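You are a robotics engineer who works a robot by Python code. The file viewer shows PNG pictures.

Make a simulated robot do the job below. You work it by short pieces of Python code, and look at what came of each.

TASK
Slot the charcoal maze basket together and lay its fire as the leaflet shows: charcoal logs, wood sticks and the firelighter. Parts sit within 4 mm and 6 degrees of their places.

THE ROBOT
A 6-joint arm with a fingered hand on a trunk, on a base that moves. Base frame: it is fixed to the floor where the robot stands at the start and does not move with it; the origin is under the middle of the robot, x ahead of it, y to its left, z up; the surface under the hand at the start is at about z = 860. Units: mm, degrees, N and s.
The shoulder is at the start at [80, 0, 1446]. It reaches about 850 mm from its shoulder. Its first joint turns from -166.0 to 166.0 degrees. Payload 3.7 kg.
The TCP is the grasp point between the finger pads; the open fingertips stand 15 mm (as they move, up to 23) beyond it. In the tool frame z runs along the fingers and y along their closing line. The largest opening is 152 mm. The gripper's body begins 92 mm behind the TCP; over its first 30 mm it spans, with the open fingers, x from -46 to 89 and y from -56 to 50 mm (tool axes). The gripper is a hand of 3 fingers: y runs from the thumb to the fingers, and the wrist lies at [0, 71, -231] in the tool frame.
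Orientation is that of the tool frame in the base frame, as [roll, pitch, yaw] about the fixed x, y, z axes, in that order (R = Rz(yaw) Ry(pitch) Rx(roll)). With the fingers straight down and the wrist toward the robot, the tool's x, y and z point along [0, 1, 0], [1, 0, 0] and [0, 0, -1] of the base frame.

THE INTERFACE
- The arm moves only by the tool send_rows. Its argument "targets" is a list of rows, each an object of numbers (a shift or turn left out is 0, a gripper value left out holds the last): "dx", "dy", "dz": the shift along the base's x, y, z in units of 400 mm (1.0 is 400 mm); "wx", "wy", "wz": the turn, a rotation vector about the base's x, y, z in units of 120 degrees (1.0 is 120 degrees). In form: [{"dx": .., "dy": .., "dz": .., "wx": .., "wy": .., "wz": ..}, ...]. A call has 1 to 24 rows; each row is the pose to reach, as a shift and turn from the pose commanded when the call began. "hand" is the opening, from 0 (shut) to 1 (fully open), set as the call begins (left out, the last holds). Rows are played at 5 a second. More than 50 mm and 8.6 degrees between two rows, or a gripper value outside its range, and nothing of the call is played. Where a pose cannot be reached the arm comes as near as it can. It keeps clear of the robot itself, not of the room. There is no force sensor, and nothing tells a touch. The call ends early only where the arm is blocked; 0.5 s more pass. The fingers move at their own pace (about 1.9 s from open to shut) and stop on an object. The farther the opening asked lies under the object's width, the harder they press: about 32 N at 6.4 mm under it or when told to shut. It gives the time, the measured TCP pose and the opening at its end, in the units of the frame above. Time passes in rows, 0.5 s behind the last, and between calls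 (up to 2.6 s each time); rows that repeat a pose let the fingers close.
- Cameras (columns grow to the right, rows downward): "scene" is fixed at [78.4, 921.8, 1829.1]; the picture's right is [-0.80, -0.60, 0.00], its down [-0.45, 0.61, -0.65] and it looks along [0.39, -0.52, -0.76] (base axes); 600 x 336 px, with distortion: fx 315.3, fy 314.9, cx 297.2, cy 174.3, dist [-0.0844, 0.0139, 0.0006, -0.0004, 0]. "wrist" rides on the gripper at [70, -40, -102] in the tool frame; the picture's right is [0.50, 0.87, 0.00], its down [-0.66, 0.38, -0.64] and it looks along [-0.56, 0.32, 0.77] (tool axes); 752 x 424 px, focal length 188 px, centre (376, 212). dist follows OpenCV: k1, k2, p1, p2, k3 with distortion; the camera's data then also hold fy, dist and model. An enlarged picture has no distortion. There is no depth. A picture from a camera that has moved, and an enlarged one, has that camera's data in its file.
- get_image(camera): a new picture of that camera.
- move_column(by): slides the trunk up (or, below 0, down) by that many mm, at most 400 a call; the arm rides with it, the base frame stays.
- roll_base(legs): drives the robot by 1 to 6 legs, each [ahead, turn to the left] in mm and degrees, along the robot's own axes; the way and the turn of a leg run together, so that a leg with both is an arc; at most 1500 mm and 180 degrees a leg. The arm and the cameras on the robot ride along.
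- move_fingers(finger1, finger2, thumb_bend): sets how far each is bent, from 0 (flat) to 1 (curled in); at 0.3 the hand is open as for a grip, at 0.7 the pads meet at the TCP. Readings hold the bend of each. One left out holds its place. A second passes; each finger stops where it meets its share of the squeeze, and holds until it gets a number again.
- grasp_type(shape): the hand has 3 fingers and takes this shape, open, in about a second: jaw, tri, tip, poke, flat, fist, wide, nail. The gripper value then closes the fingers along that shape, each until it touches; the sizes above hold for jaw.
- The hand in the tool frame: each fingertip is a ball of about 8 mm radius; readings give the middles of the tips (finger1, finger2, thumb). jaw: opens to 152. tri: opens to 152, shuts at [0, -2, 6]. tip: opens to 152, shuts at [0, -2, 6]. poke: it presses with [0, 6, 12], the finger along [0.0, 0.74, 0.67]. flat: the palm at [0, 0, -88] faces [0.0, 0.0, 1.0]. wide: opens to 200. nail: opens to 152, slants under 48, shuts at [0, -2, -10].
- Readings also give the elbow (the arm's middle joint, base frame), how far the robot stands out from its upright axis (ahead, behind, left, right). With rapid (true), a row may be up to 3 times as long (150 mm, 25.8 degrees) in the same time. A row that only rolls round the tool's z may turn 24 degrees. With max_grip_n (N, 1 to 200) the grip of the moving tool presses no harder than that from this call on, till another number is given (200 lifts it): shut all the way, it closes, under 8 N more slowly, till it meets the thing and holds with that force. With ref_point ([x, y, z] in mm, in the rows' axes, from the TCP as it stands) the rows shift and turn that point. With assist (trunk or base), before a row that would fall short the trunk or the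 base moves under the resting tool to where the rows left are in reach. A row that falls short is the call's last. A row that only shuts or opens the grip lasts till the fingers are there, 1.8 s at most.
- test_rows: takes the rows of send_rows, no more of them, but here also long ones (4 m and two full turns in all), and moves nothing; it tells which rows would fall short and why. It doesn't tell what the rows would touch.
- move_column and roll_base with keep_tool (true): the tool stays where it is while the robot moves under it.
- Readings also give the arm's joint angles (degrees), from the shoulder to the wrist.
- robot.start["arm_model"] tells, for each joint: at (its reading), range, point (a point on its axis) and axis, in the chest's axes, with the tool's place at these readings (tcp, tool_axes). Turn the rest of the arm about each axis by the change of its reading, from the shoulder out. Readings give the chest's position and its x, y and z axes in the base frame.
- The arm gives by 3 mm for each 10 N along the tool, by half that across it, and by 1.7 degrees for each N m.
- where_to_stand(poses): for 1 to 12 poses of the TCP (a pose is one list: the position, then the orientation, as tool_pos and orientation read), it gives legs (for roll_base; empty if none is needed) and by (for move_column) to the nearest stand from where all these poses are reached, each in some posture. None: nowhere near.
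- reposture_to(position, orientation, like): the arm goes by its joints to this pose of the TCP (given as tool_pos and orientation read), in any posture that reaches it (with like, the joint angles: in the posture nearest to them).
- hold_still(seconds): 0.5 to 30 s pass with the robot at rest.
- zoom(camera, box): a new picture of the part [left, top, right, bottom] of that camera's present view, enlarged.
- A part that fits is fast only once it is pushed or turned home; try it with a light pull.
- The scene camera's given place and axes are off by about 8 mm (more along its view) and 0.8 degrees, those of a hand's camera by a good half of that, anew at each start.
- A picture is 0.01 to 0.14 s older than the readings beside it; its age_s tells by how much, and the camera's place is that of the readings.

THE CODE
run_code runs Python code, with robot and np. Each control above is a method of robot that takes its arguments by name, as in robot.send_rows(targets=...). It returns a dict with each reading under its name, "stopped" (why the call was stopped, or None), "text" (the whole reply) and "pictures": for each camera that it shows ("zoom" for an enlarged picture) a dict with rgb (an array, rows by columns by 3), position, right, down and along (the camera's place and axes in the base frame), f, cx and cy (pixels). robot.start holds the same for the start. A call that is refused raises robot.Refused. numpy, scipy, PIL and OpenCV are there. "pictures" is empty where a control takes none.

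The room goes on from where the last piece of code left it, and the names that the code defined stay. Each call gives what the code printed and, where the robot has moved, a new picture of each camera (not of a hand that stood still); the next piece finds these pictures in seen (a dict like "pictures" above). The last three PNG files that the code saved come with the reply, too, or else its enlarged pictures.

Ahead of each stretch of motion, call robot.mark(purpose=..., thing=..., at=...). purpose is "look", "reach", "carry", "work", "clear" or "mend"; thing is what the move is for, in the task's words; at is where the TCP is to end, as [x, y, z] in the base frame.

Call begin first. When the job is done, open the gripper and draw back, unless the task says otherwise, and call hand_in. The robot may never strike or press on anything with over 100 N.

Request:
begin()

```text
The code runs in /workdir/runs/start0.
time: 0.0
tool_pos: [533.3, -62.4, 923.0]
orientation: [180.0, -0.1, 90.1]
width: 151.7
shape: jaw
bend: [0.3, 0.3, 0.3]
fingertips: [[72.4, 41.9, 6.0], [-73.4, 41.9, 6.2], [-0.2, -84.1, 6.0]]
joint angles: [6.7, 49.9, 0.0, 25.5, -4.8, -115.2, -7.2]
elbow: [362.1, -33.8, 1251.7]
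trunk travel left (down, up): [-806.0, 34.0]
robot x, y, heading: [-2.9, -2.9, -0.1]
stands out: [659.0, 268.0, 304.0, 304.0]
chest position: [0.2, 0.2, 1445.3]
chest axes: [[1.0, 0.0, 0.0], [0.0, 1.0, 0.0], [0.0, 0.0, 1.0]]
at 0 s; pictures: scene, wrist
```

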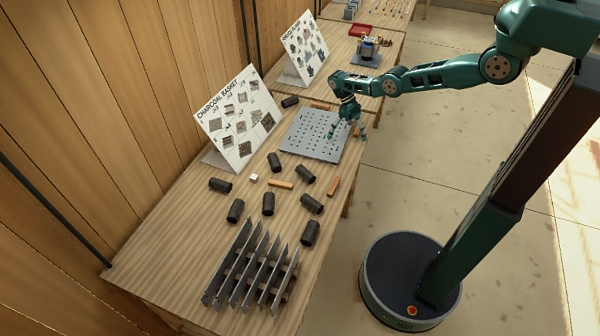

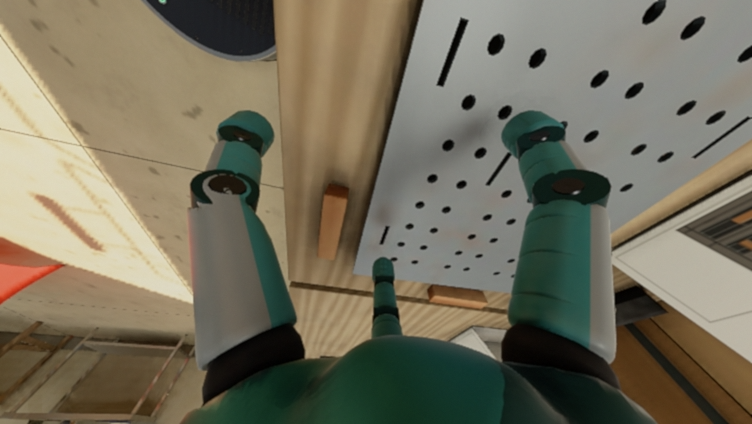

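```python
import os
from PIL import Image
print(robot.start.keys())
print(robot.start['arm_model'])
def sv(p,name):
    Image.fromarray(np.asarray(p['rgb']).astype(np.uint8)).save(name)
r=robot.zoom(camera='scene',box=[185,55,295,180])
print(r['text'])
z=r['pictures']['zoom']; print({k:(v if k!='rgb' else v.shape) for k,v in z.items()})
sv(z,'leaf.png')
r=robot.zoom(camera='scene',box=[190,205,320,325]); sv(r['pictures']['zoom'],'rack.png')
r=robot.zoom(camera='scene',box=[260,85,380,175]); sv(r['pictures']['zoom'],'base.png')
```

```text
dict_keys(['stopped', 'text', 'time', 'tool_pos', 'orientation', 'width', 'shape', 'bend', 'fingertips', 'joint angles', 'elbow', 'trunk travel left (down, up)', 'robot x, y, heading', 'stands out', 'chest position', 'chest axes', 'pictures', 'arm_model'])
{'at': [6.72, 49.95, 0.0, 25.49, -4.77, -115.17, -7.19], 'range': [[-164.0, 164.0], [-66.0, 124.0], [0.0, 0.0], [2.0, 147.0], [-164.0, 164.0], [-115.0, 55.0], [-172.0, 172.0]], 'point': [[79.9, 0.0, 98.3], [79.9, 0.0, 0.1], [157.8, -9.1, -65.8], [361.8, -33.2, -192.7], [433.5, -41.6, -247.7], [604.6, -61.8, -292.4], [559.6, -61.8, -346.1]], 'axis': [[0.0, 0.0, -1.0], [-0.117, -0.9931, 0.0], [0.0, 0.0, 0.0], [-0.117, -0.9931, 0.0], [0.9612, -0.1133, -0.2514], [-0.0959, -0.9921, 0.0804], [-0.6428, 0.0, -0.7661]], 'slides': [False, False, False, False, False, False, False], 'tcp': [533.9, -61.8, -523.0], 'tool_axes': [[0.0, 1.0, 0.0], [1.0, 0.0, 0.0], [0.0, 0.0, -1.0]]}
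2.59 times; it has an f, cx and cy of its own
{'position': array([  78.4,  921.8, 1829.1]), 'right': array([-0.8016, -0.5979,  0.    ]), 'down': array([-0.4529,  0.6072, -0.6529]), 'along': array([ 0.3904, -0.5233, -0.7575]), 'f': 817.5, 'cx': 451.5, 'cy': 317.0, 'age_s': 0.13, 'rgb': (332, 600, 3)}
at 0 s; pictures: leaf.png, rack.png, base.png
```

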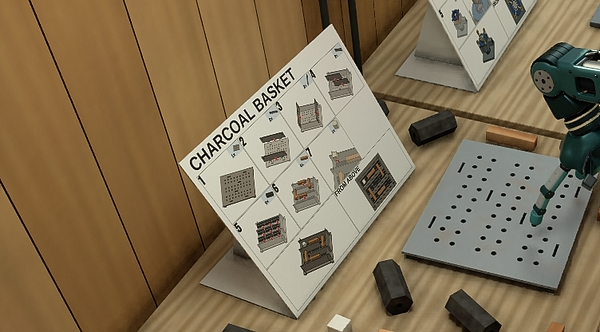

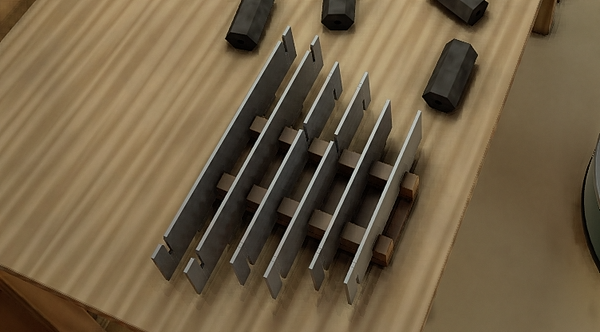

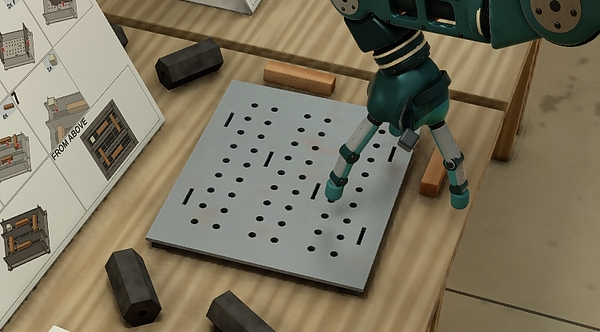

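```python
import cv2
def zm(cam,box,name=None,up=1):
    r=robot.zoom(camera=cam,box=box); p=r['pictures']['zoom']
    if name:
        im=Image.fromarray(np.asarray(p['rgb']).astype(np.uint8))
        if up!=1: im=im.resize((int(im.width*up),int(im.height*up)),Image.LANCZOS)
        im.save(name)
    return p
L1=zm('scene',[190,62,290,118],'l1.png',2)
L2=zm('scene',[190,95,290,151],'l2.png',2)
L3=zm('scene',[195,120,295,176],'l3.png',2)
for p in (L1,L2,L3): print({k:(v if k!='rgb' else v.shape) for k,v in p.items()})
```

```text
{'position': array([  78.4,  921.8, 1829.1]), 'right': array([-0.8016, -0.5979,  0.    ]), 'down': array([-0.4529,  0.6072, -0.6529]), 'along': array([ 0.3904, -0.5233, -0.7575]), 'f': 1792.5, 'cx': 631.6, 'cy': 653.0, 'age_s': 0.13, 'rgb': (332, 600, 3)}
{'position': array([  78.4,  921.8, 1829.1]), 'right': array([-0.8016, -0.5979,  0.    ]), 'down': array([-0.4529,  0.6072, -0.6529]), 'along': array([ 0.3904, -0.5233, -0.7575]), 'f': 1824.7, 'cx': 635.6, 'cy': 466.9, 'age_s': 0.13, 'rgb': (332, 600, 3)}
{'position': array([  78.4,  921.8, 1829.1]), 'right': array([-0.8016, -0.5979,  0.    ]), 'down': array([-0.4529,  0.6072, -0.6529]), 'along': array([ 0.3904, -0.5233, -0.7575]), 'f': 1845.9, 'cx': 608.8, 'cy': 321.9, 'age_s': 0.13, 'rgb': (332, 600, 3)}
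at 0 s; pictures: l1.png, l2.png, l3.png
```

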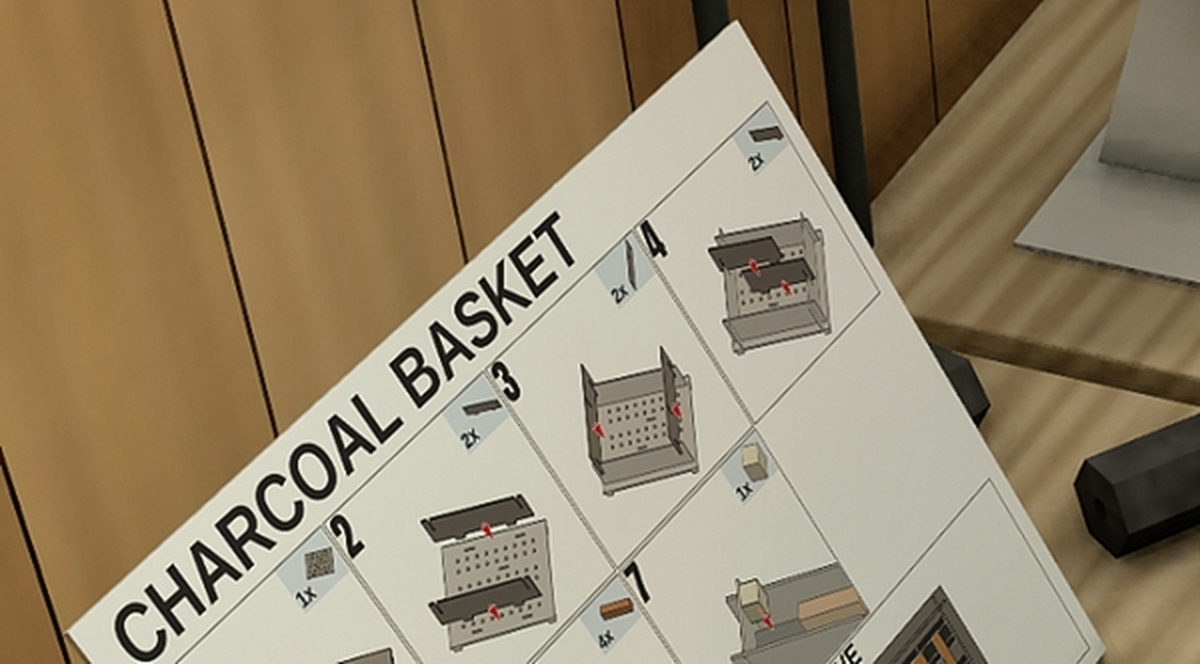

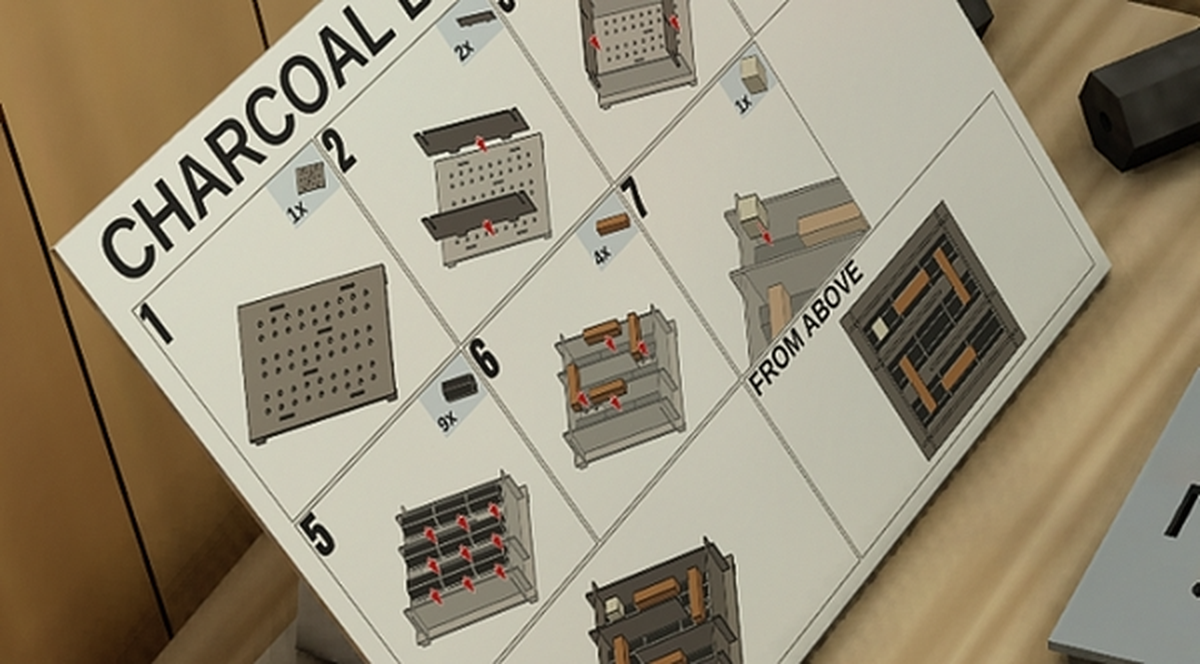

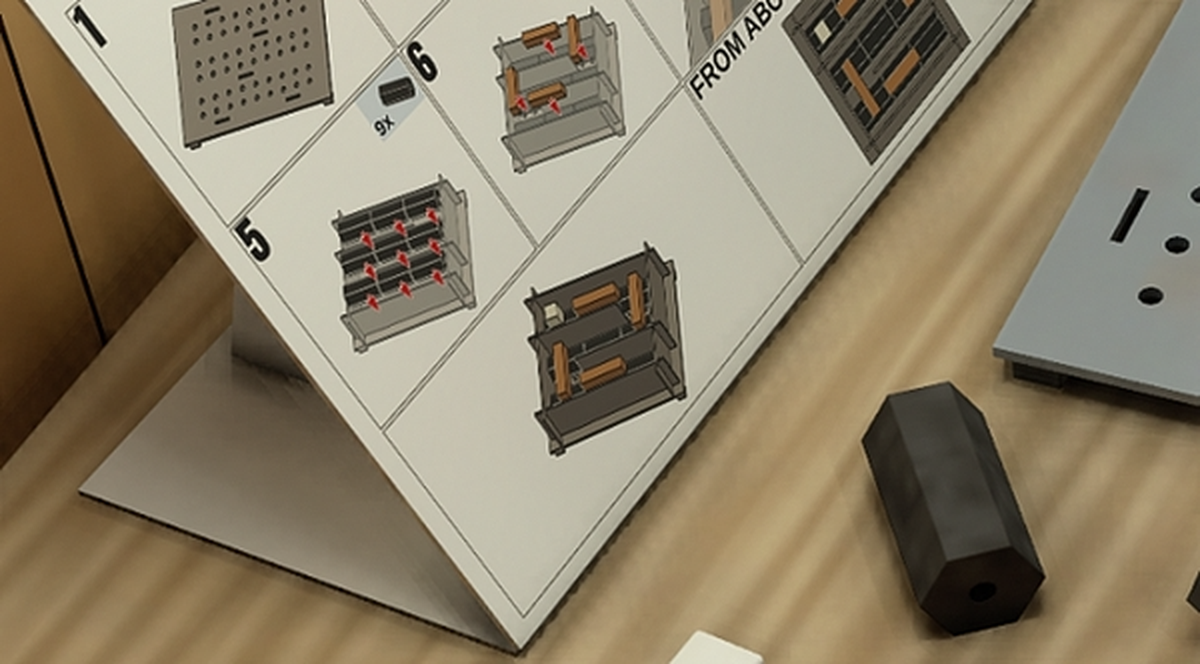

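```python
def mosaic(cam,box,F,tw=100,th=56,step=0.7):
    l,t,r_,b=box
    tiles=[]
    nx=max(1,int(np.ceil((r_-l-tw)/(tw*step)))+1); ny=max(1,int(np.ceil((b-t-th)/(th*step)))+1)
    for y in np.linspace(t,max(t,b-th),ny):
        for x in np.linspace(l,max(l,r_-tw),nx):
            tiles.append(zm(cam,[int(x),int(y),int(x)+tw,int(y)+th]))
    u0=min(-p['cx']/p['f'] for p in tiles); u1=max((p['rgb'].shape[1]-p['cx'])/p['f'] for p in tiles)
    v0=min(-p['cy']/p['f'] for p in tiles); v1=max((p['rgb'].shape[0]-p['cy'])/p['f'] for p in tiles)
    W=int((u1-u0)*F);H=int((v1-v0)*F); cx=-u0*F; cy=-v0*F
    acc=np.zeros((H,W,3),np.float32); wt=np.zeros((H,W),np.float32)
    for p in tiles:
        s=F/p['f']; M=np.array([[s,0,cx-s*p['cx']],[0,s,cy-s*p['cy']]])
        h,w=p['rgb'].shape[:2]
        wx=np.minimum(np.arange(w),np.arange(w)[::-1])-1.;wy=np.minimum(np.arange(h),np.arange(h)[::-1])-1.
        ww=np.outer(np.clip(wy,0,None),np.clip(wx,0,None)).astype(np.float32)
        a=cv2.warpAffine(p['rgb'].astype(np.float32),M,(W,H),flags=cv2.INTER_CUBIC)
        ww=cv2.warpAffine(ww,M,(W,H))
        acc+=a*ww[...,None]; wt+=ww
    out=dict(tiles[0]); out.update(rgb=np.clip(acc/np.maximum(wt,1e-6)[...,None],0,255).astype(np.uint8),f=F,cx=cx,cy=cy)
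    return out
S0=mosaic('scene',[170,50,390,330],1890)
print(S0['rgb'].shape,S0['cx'],S0['cy'])
sv(S0,'S0.png')
```

```text
(1733, 1391, 3) 804.2367096662232 767.1195374936236
at 0 s; pictures: S0.png
```

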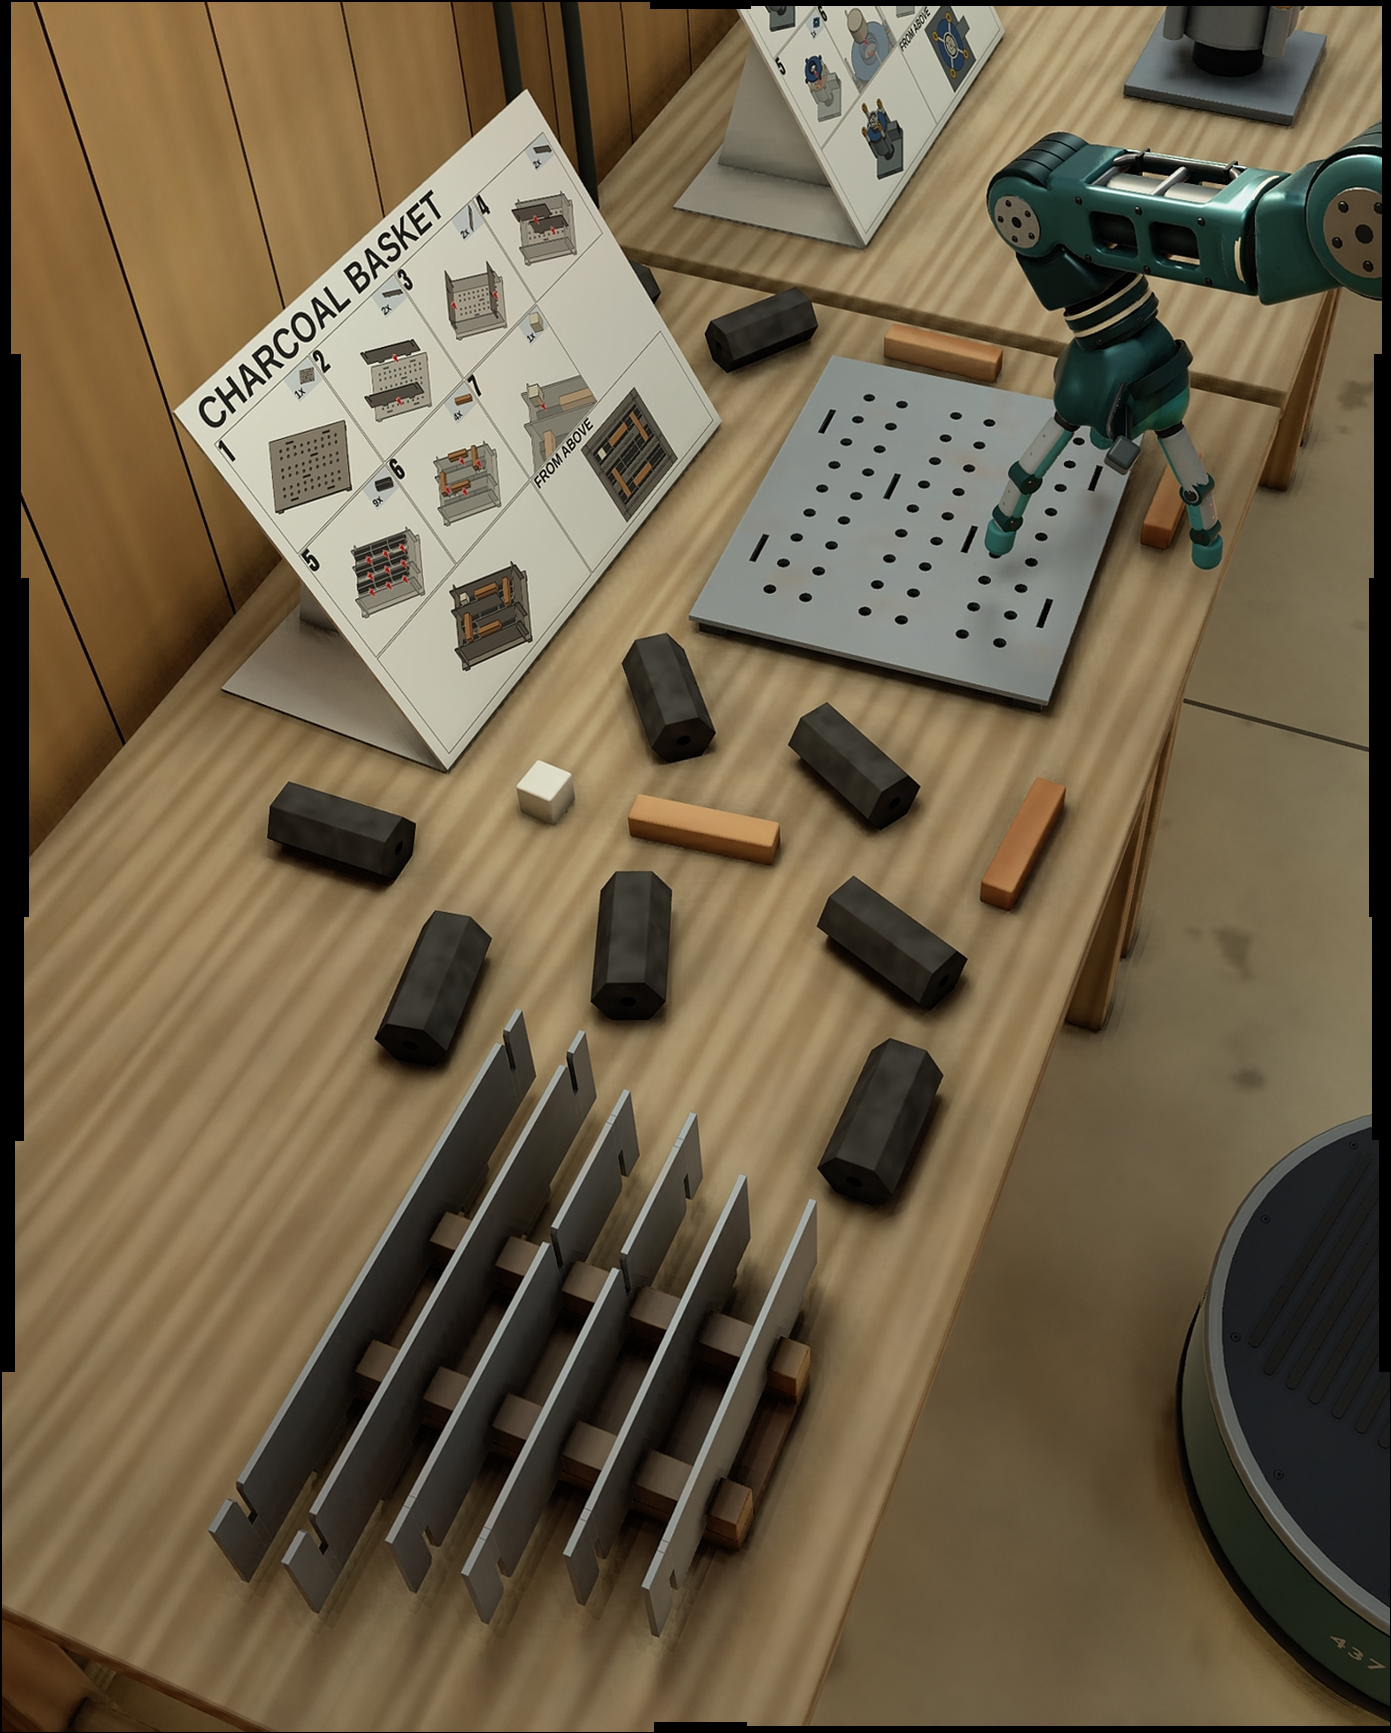

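```python
def ray(p,u,v):
    d=np.array(p['along'])+np.array(p['right'])*(u-p['cx'])/p['f']+np.array(p['down'])*(v-p['cy'])/p['f']
    return d/np.linalg.norm(d)
def onz(p,u,v,z):
    d=ray(p,u,v); o=np.array(p['position']); return o+d*(z-o[2])/d[2]
def proj(p,X):
    X=np.asarray(X,float)-p['position']
    z=X@p['along']; return np.stack([p['cx']+p['f']*(X@p['right'])/z,p['cy']+p['f']*(X@p['down'])/z],-1)
src=np.float32([[173,412],[526,89],[721,423],[449,768]])
# aspect from parallelogram
ds=[ray(S0,*q) for q in src]
A=np.stack([ds[0],-ds[1],ds[2],-ds[3]],1); s=np.linalg.svd(A)[2][-1]; s=s*np.sign(s[0])
P=[d*k for d,k in zip(ds,s)]; k=(860-S0['position'][2])/P[3][2]; P=[S0['position']+q*k for q in P]
print(np.round(P,1)); w=np.linalg.norm(P[1]-P[0]);h=np.linalg.norm(P[3]-P[0]);print(w,h)
W=2400;H=int(W*h/w)
M=cv2.getPerspectiveTransform(src,np.float32([[0,0],[W,0],[W,H],[0,H]]))
LF=cv2.warpPerspective(S0['rgb'],M,(W,H),flags=cv2.INTER_CUBIC)
Image.fromarray(LF).resize((1600,int(1600*H/W)),Image.LANCZOS).save('LF.png')
Image.fromarray(LF[int(H*0.12):int(H*0.45),W//4:]).save('LFa.png')
Image.fromarray(LF[int(H*0.38):,:]).resize((1800,int(1800*0.62*H/W)),Image.LANCZOS).save('LFb.png')
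```

```text
[[ 9.0920e+02  4.3250e+02  1.1194e+03]
 [ 9.8930e+02  3.5000e+01  1.1187e+03]
 [ 8.5010e+02 -8.0000e-01  8.5920e+02]
 [ 7.7010e+02  3.9670e+02  8.6000e+02]]
405.4966189959574 296.58537304765156
at 0 s; pictures: LF.png, LFa.png, LFb.png
```

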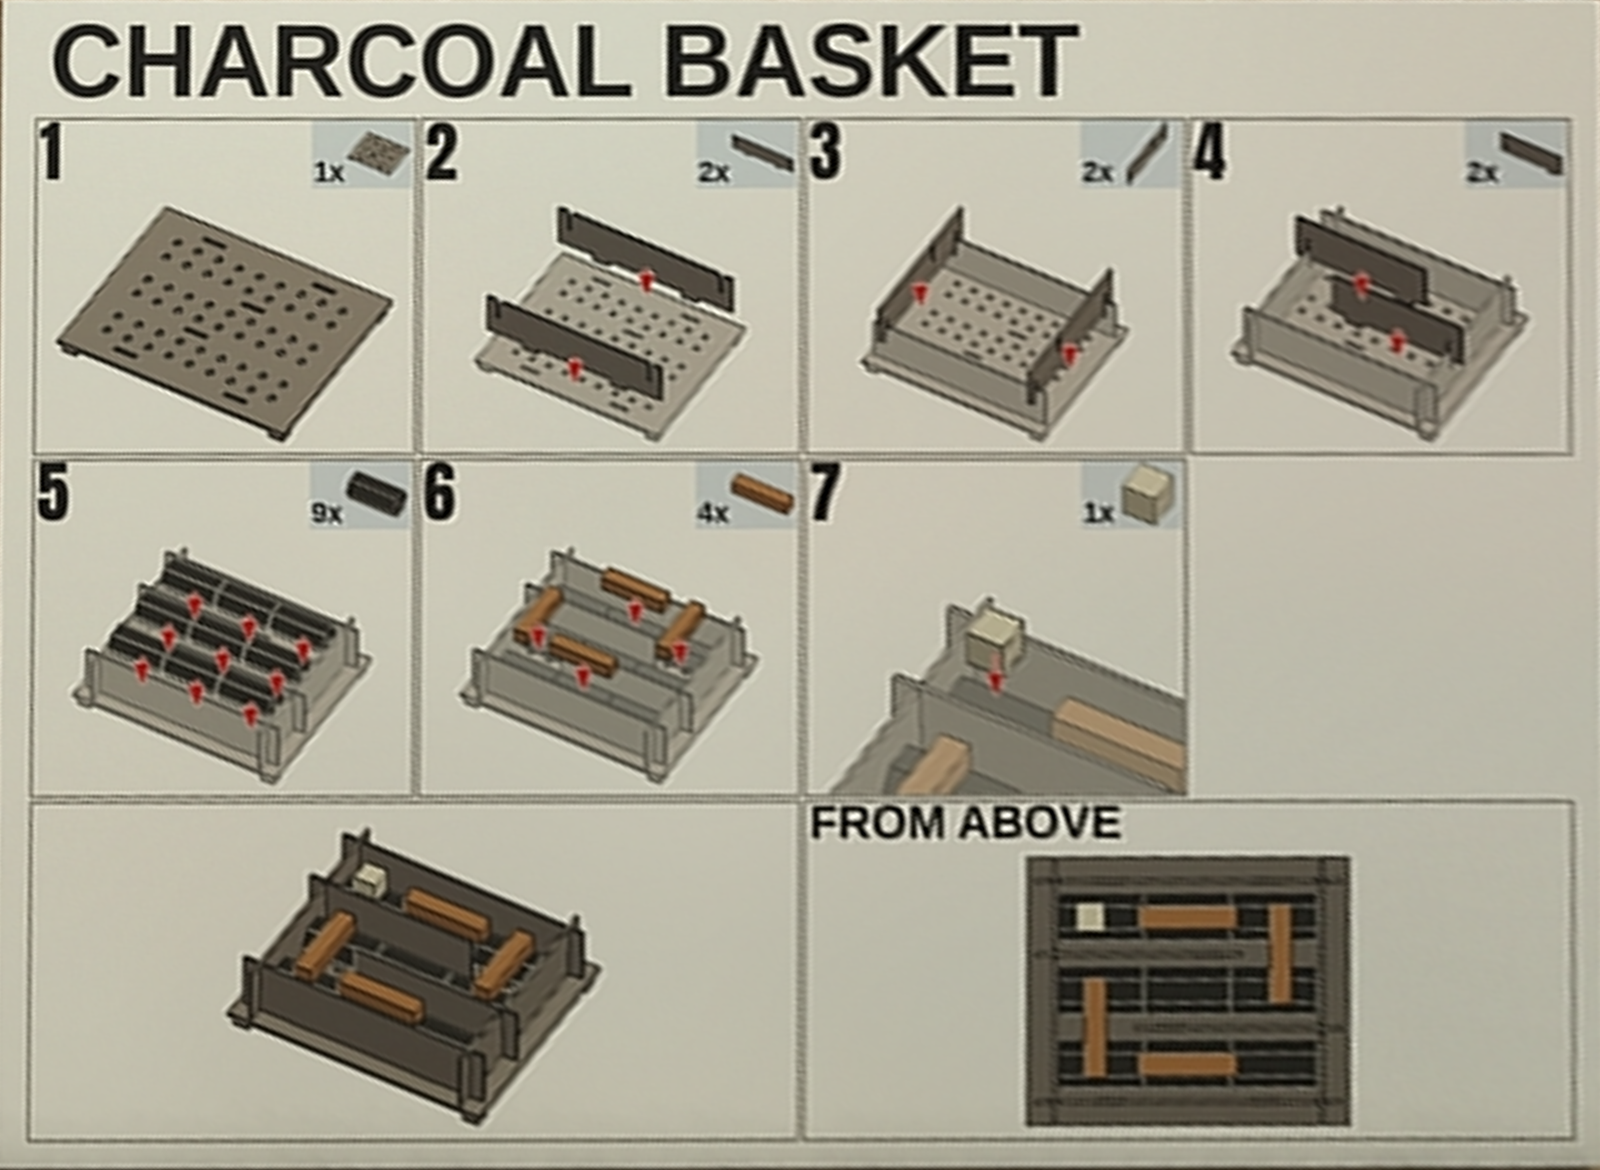

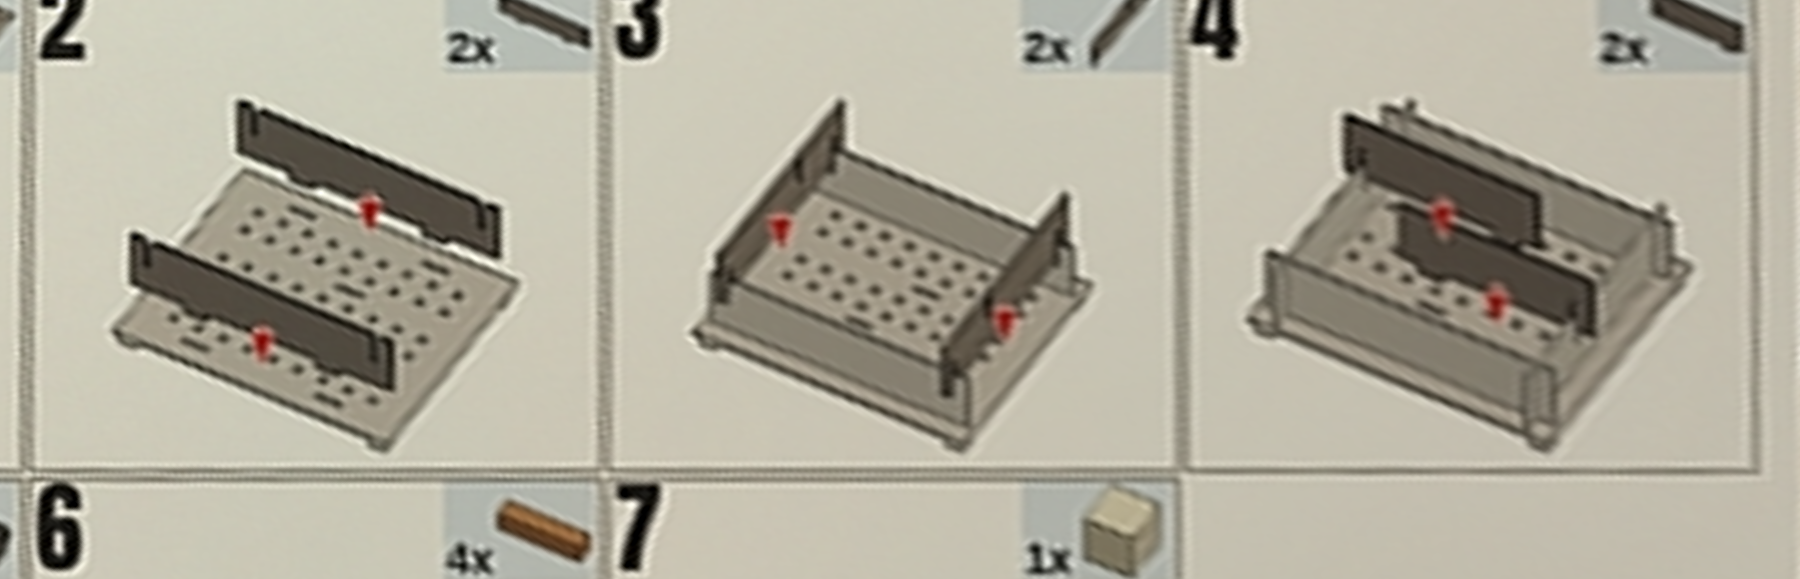

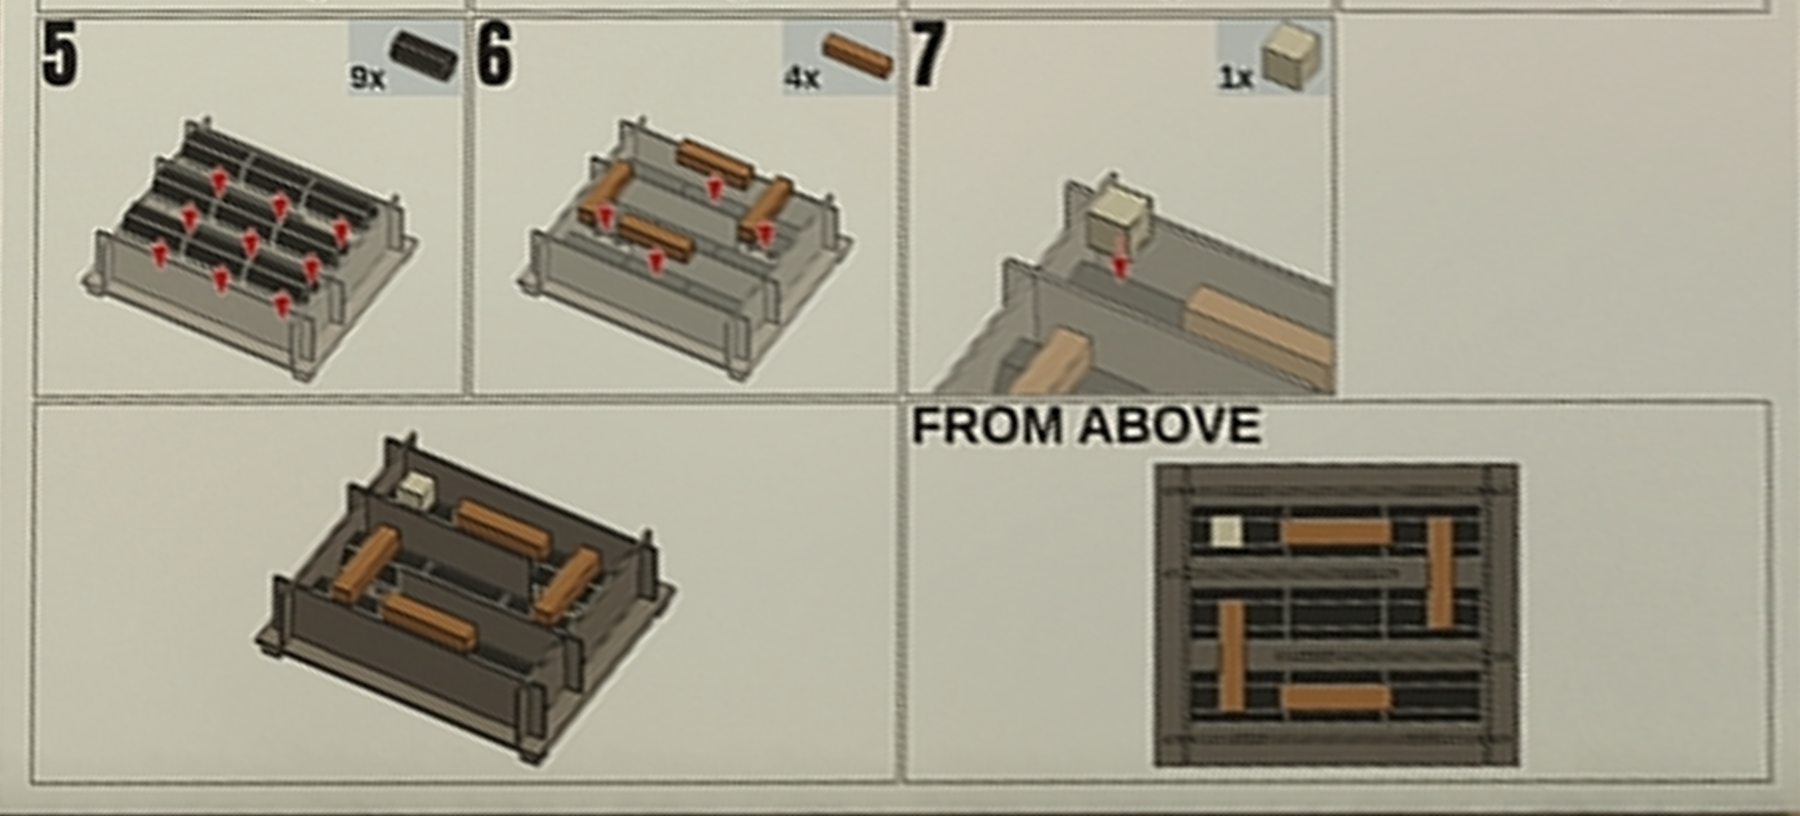

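```python
def ortho(p,x0,x1,y0,y1,z,s=2):
    # picture: up = +x, left = +y
    xs=np.arange(x1,x0,-1/s); ys=np.arange(y1,y0,-1/s)
    X,Y=np.meshgrid(xs,ys,indexing='ij')
    uv=proj(p,np.stack([X,Y,np.full_like(X,z)],-1)).astype(np.float32)
    return cv2.remap(p['rgb'],uv[...,0],uv[...,1],cv2.INTER_CUBIC)
def grid(im,x0,x1,y0,y1,s,st=50):
    im=im.copy()
    for x in range(int(np.ceil(x0/st)*st),int(x1)+1,st):
        r=int((x1-x)*s); cv2.line(im,(0,r),(12,r),(255,255,0),1); cv2.putText(im,str(x),(14,r+4),0,0.45,(255,255,0),1)
    for y in range(int(np.ceil(y0/st)*st),int(y1)+1,st):
        c=int((y1-y)*s); cv2.line(im,(c,0),(c,12),(255,255,0),1); cv2.putText(im,str(y),(c-12,26),0,0.45,(255,255,0),1)
    return im
o=ortho(S0,350,1050,-350,950,860,1.4); Image.fromarray(grid(o,350,1050,-350,950,1.4)).save('top.png')
W0=mosaic('wrist',[0,0,752,424],500,tw=280,th=158,step=0.8)
sv(W0,'W0.png'); print({k:(v if k!='rgb' else v.shape) for k,v in W0.items()})
```

```text
{'position': array([ 492. ,    7.8, 1025.1]), 'right': array([ 8.654e-01,  5.011e-01, -4.000e-04]), 'down': array([ 0.3835, -0.6618,  0.6441]), 'along': array([ 0.3225, -0.5576, -0.7648]), 'f': 500, 'cx': 997.8243670886076, 'cy': 562.5988924050632, 'age_s': 0.019, 'rgb': (1125, 1995, 3)}
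at 0 s; pictures: top.png, W0.png
```

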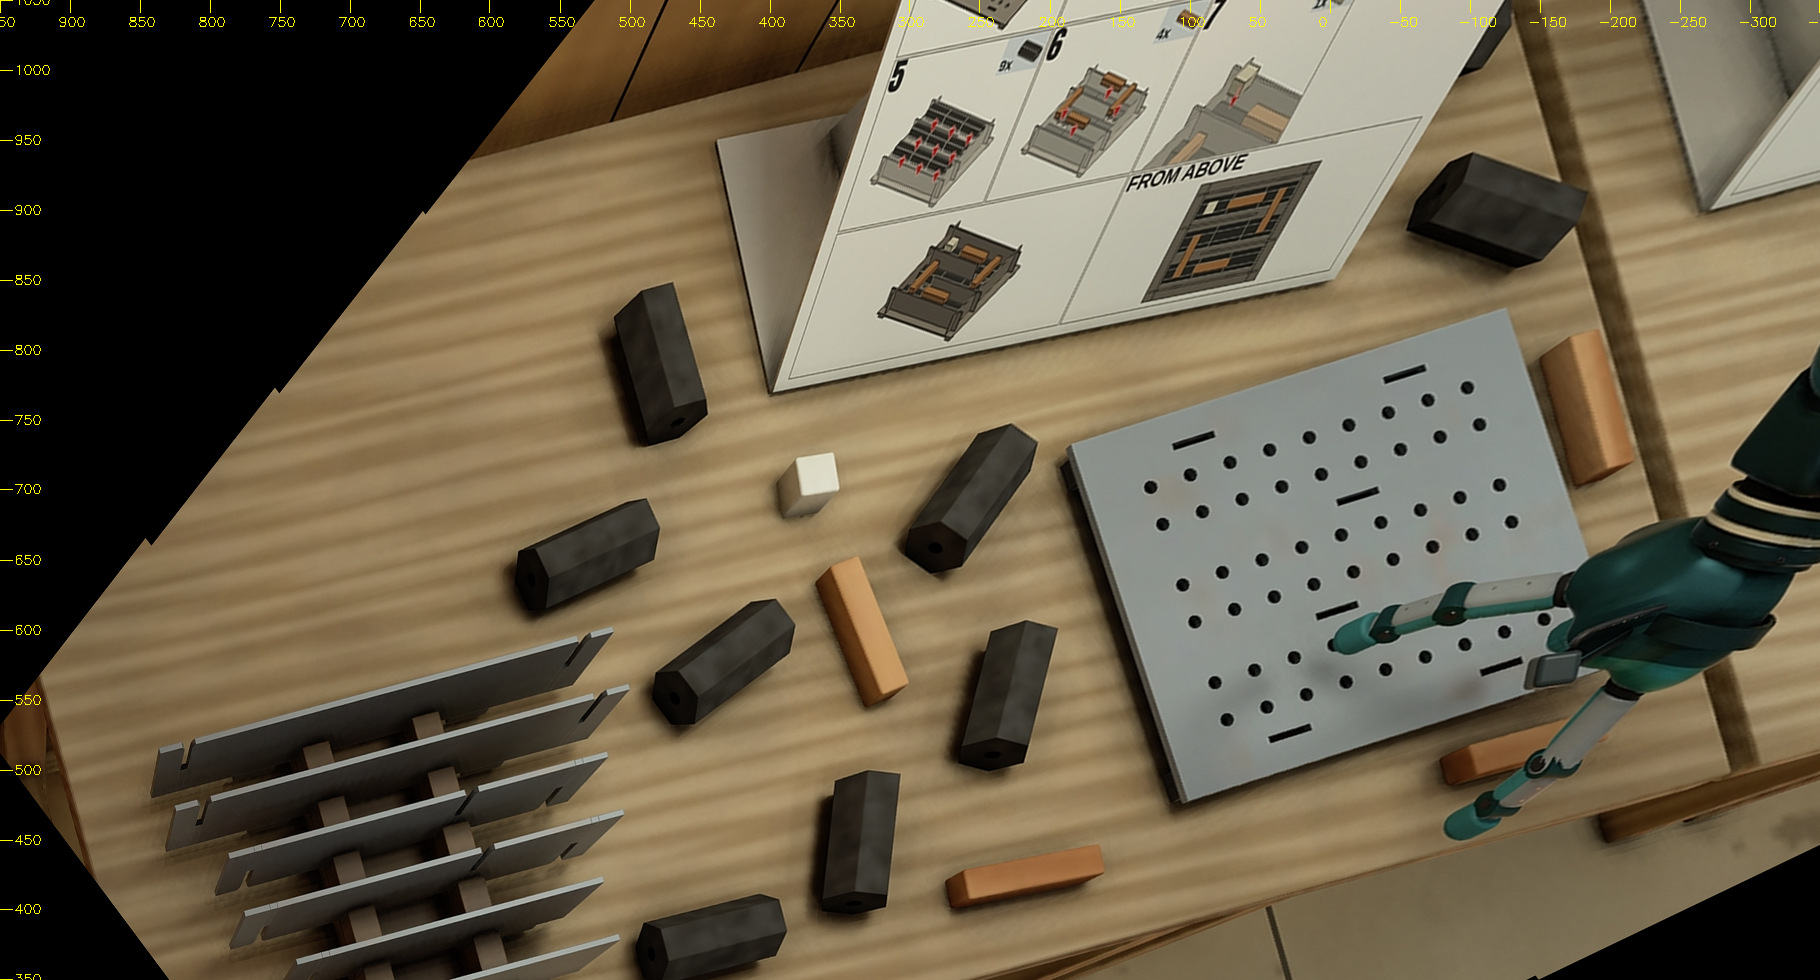

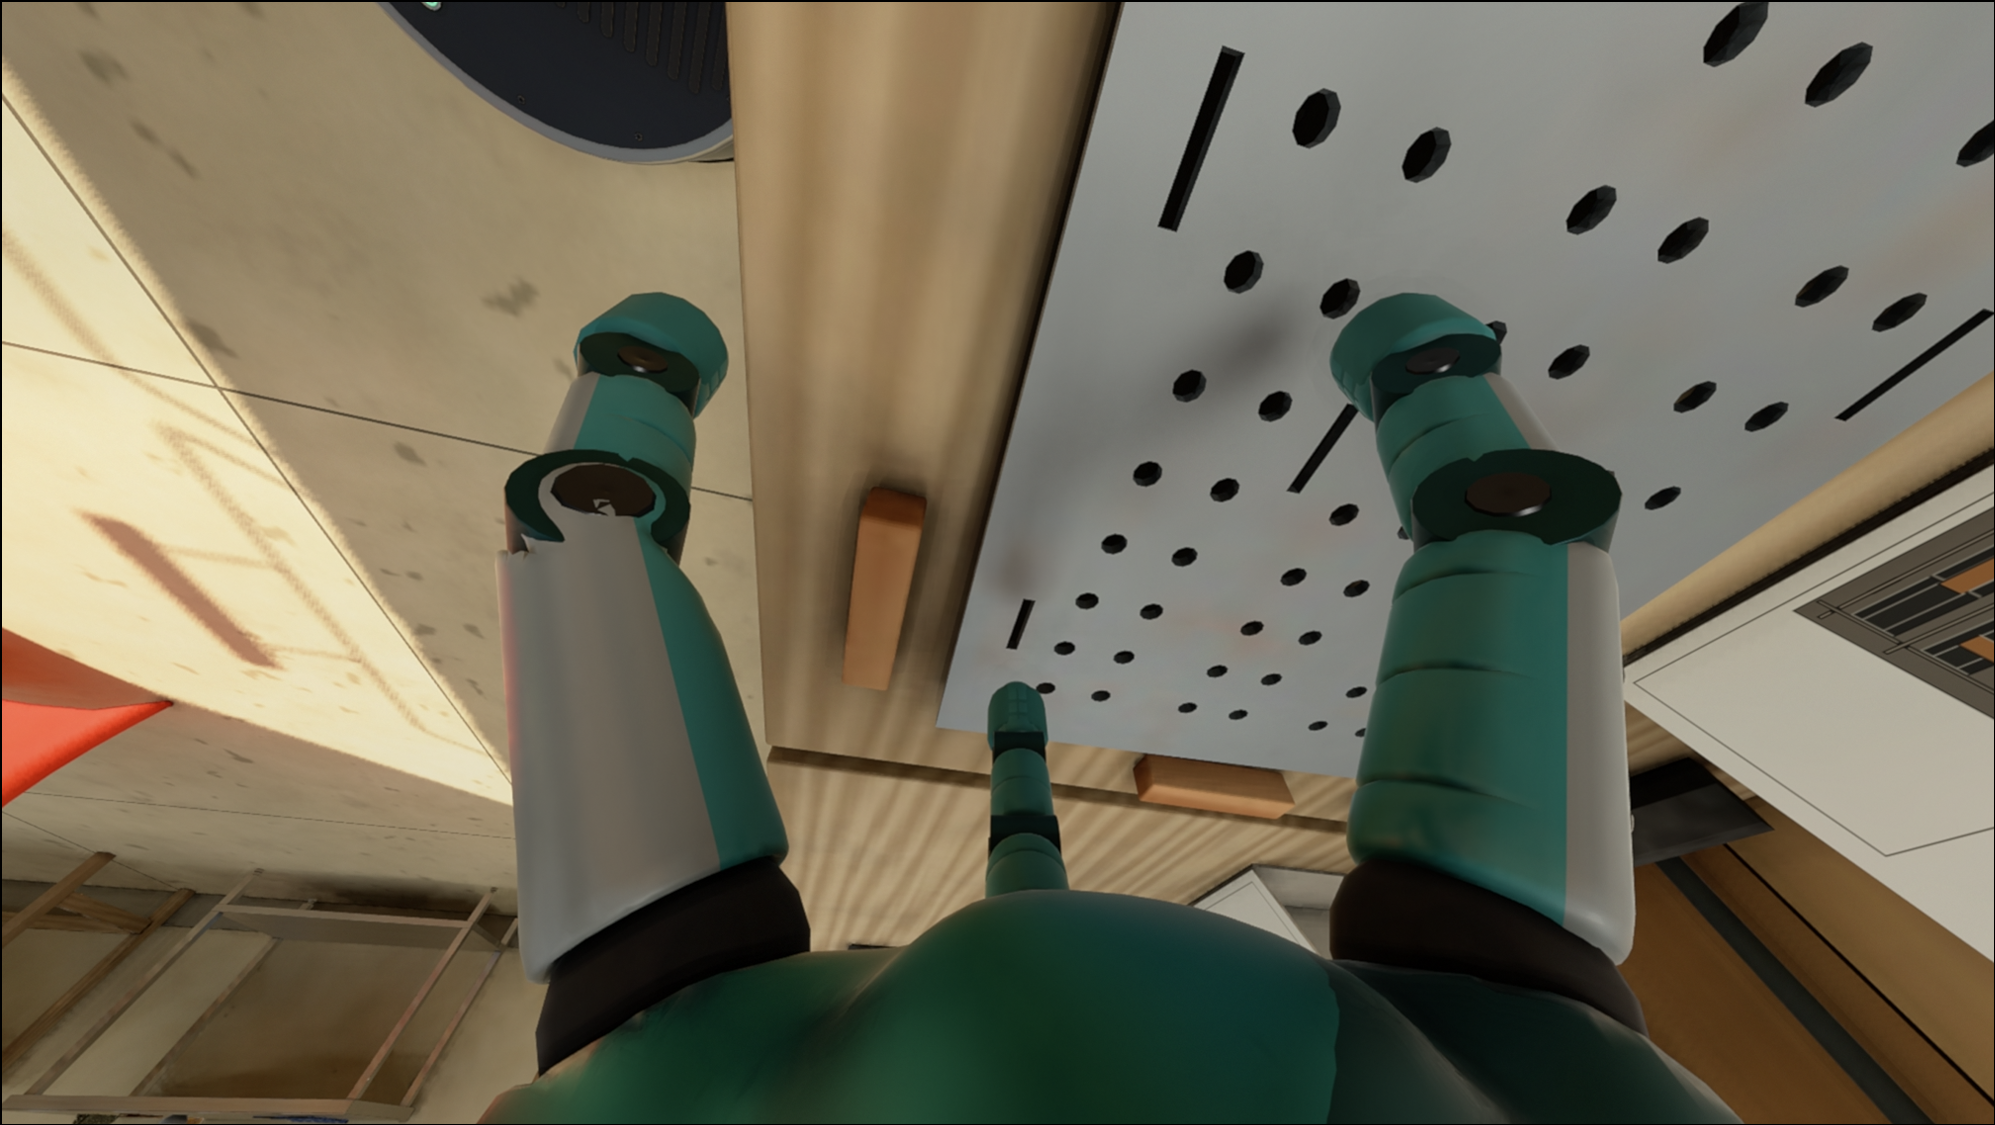

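```python
full=robot.get_image(camera='wrist'); pw=full['pictures']['wrist']
print(full['text']); print({k:(v if k!='rgb' else v.shape) for k,v in pw.items()})
pz=zm('wrist',[430,10,555,80]); print({k:(v if k!='rgb' else v.shape) for k,v in pz.items()})
def blobs(p,thr=45,amin=8,amax=1e5):
    g=cv2.cvtColor(p['rgb'],cv2.COLOR_RGB2GRAY).astype(np.float32)
    n,lab,st,c=cv2.connectedComponentsWithStats((g<thr).astype(np.uint8))
    return [(c[i],st[i]) for i in range(1,n) if amin<st[i,4]<amax]
for p in (pw,pz):
    for c,s in blobs(p,65):
        u=(c[0]-p['cx'])/p['f']*188; v=(c[1]-p['cy'])/p['f']*188
        if 54<u<179 and -202<v<-132: print(np.round([u,v],2),s[4])
    print()
S1=mosaic('scene',[300,0,600,336],700,tw=270,th=150); sv(S1,'S1.png')
def crop(p,l,t,r,b,k,name):
    im=Image.fromarray(p['rgb'][t:b,l:r]).resize((int((r-l)*k),int((b-t)*k)),Image.BICUBIC); im.save(name)
crop(S0,180,990,860,1330,2.7,'ra.png'); crop(S0,180,1320,860,1660,2.7,'rb.png')
```

```text
taken
{'position': array([ 492. ,    7.8, 1025.1]), 'right': array([ 8.654e-01,  5.011e-01, -4.000e-04]), 'down': array([ 0.3835, -0.6618,  0.6441]), 'along': array([ 0.3225, -0.5576, -0.7648]), 'f': 188.4, 'cx': 376.0, 'cy': 212.0, 'age_s': 0.019, 'rgb': (424, 752, 3)}
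{'position': array([ 492. ,    7.8, 1025.1]), 'right': array([ 8.654e-01,  5.011e-01, -4.000e-04]), 'down': array([ 0.3835, -0.6618,  0.6441]), 'along': array([ 0.3225, -0.5576, -0.7648]), 'f': 1133.5, 'cx': -324.9, 'cy': 1216.7, 'age_s': 0.019, 'rgb': (424, 752, 3)}
[  76.06 -160.73] 463
[ 119.28 -167.48] 230
[ 160.69 -153.7 ] 206

[  77.5  -163.16] 19590
[ 119.74 -167.09] 10323
[ 161.09 -153.33] 9272
at 0 s; pictures: S1.png, ra.png, rb.png
```

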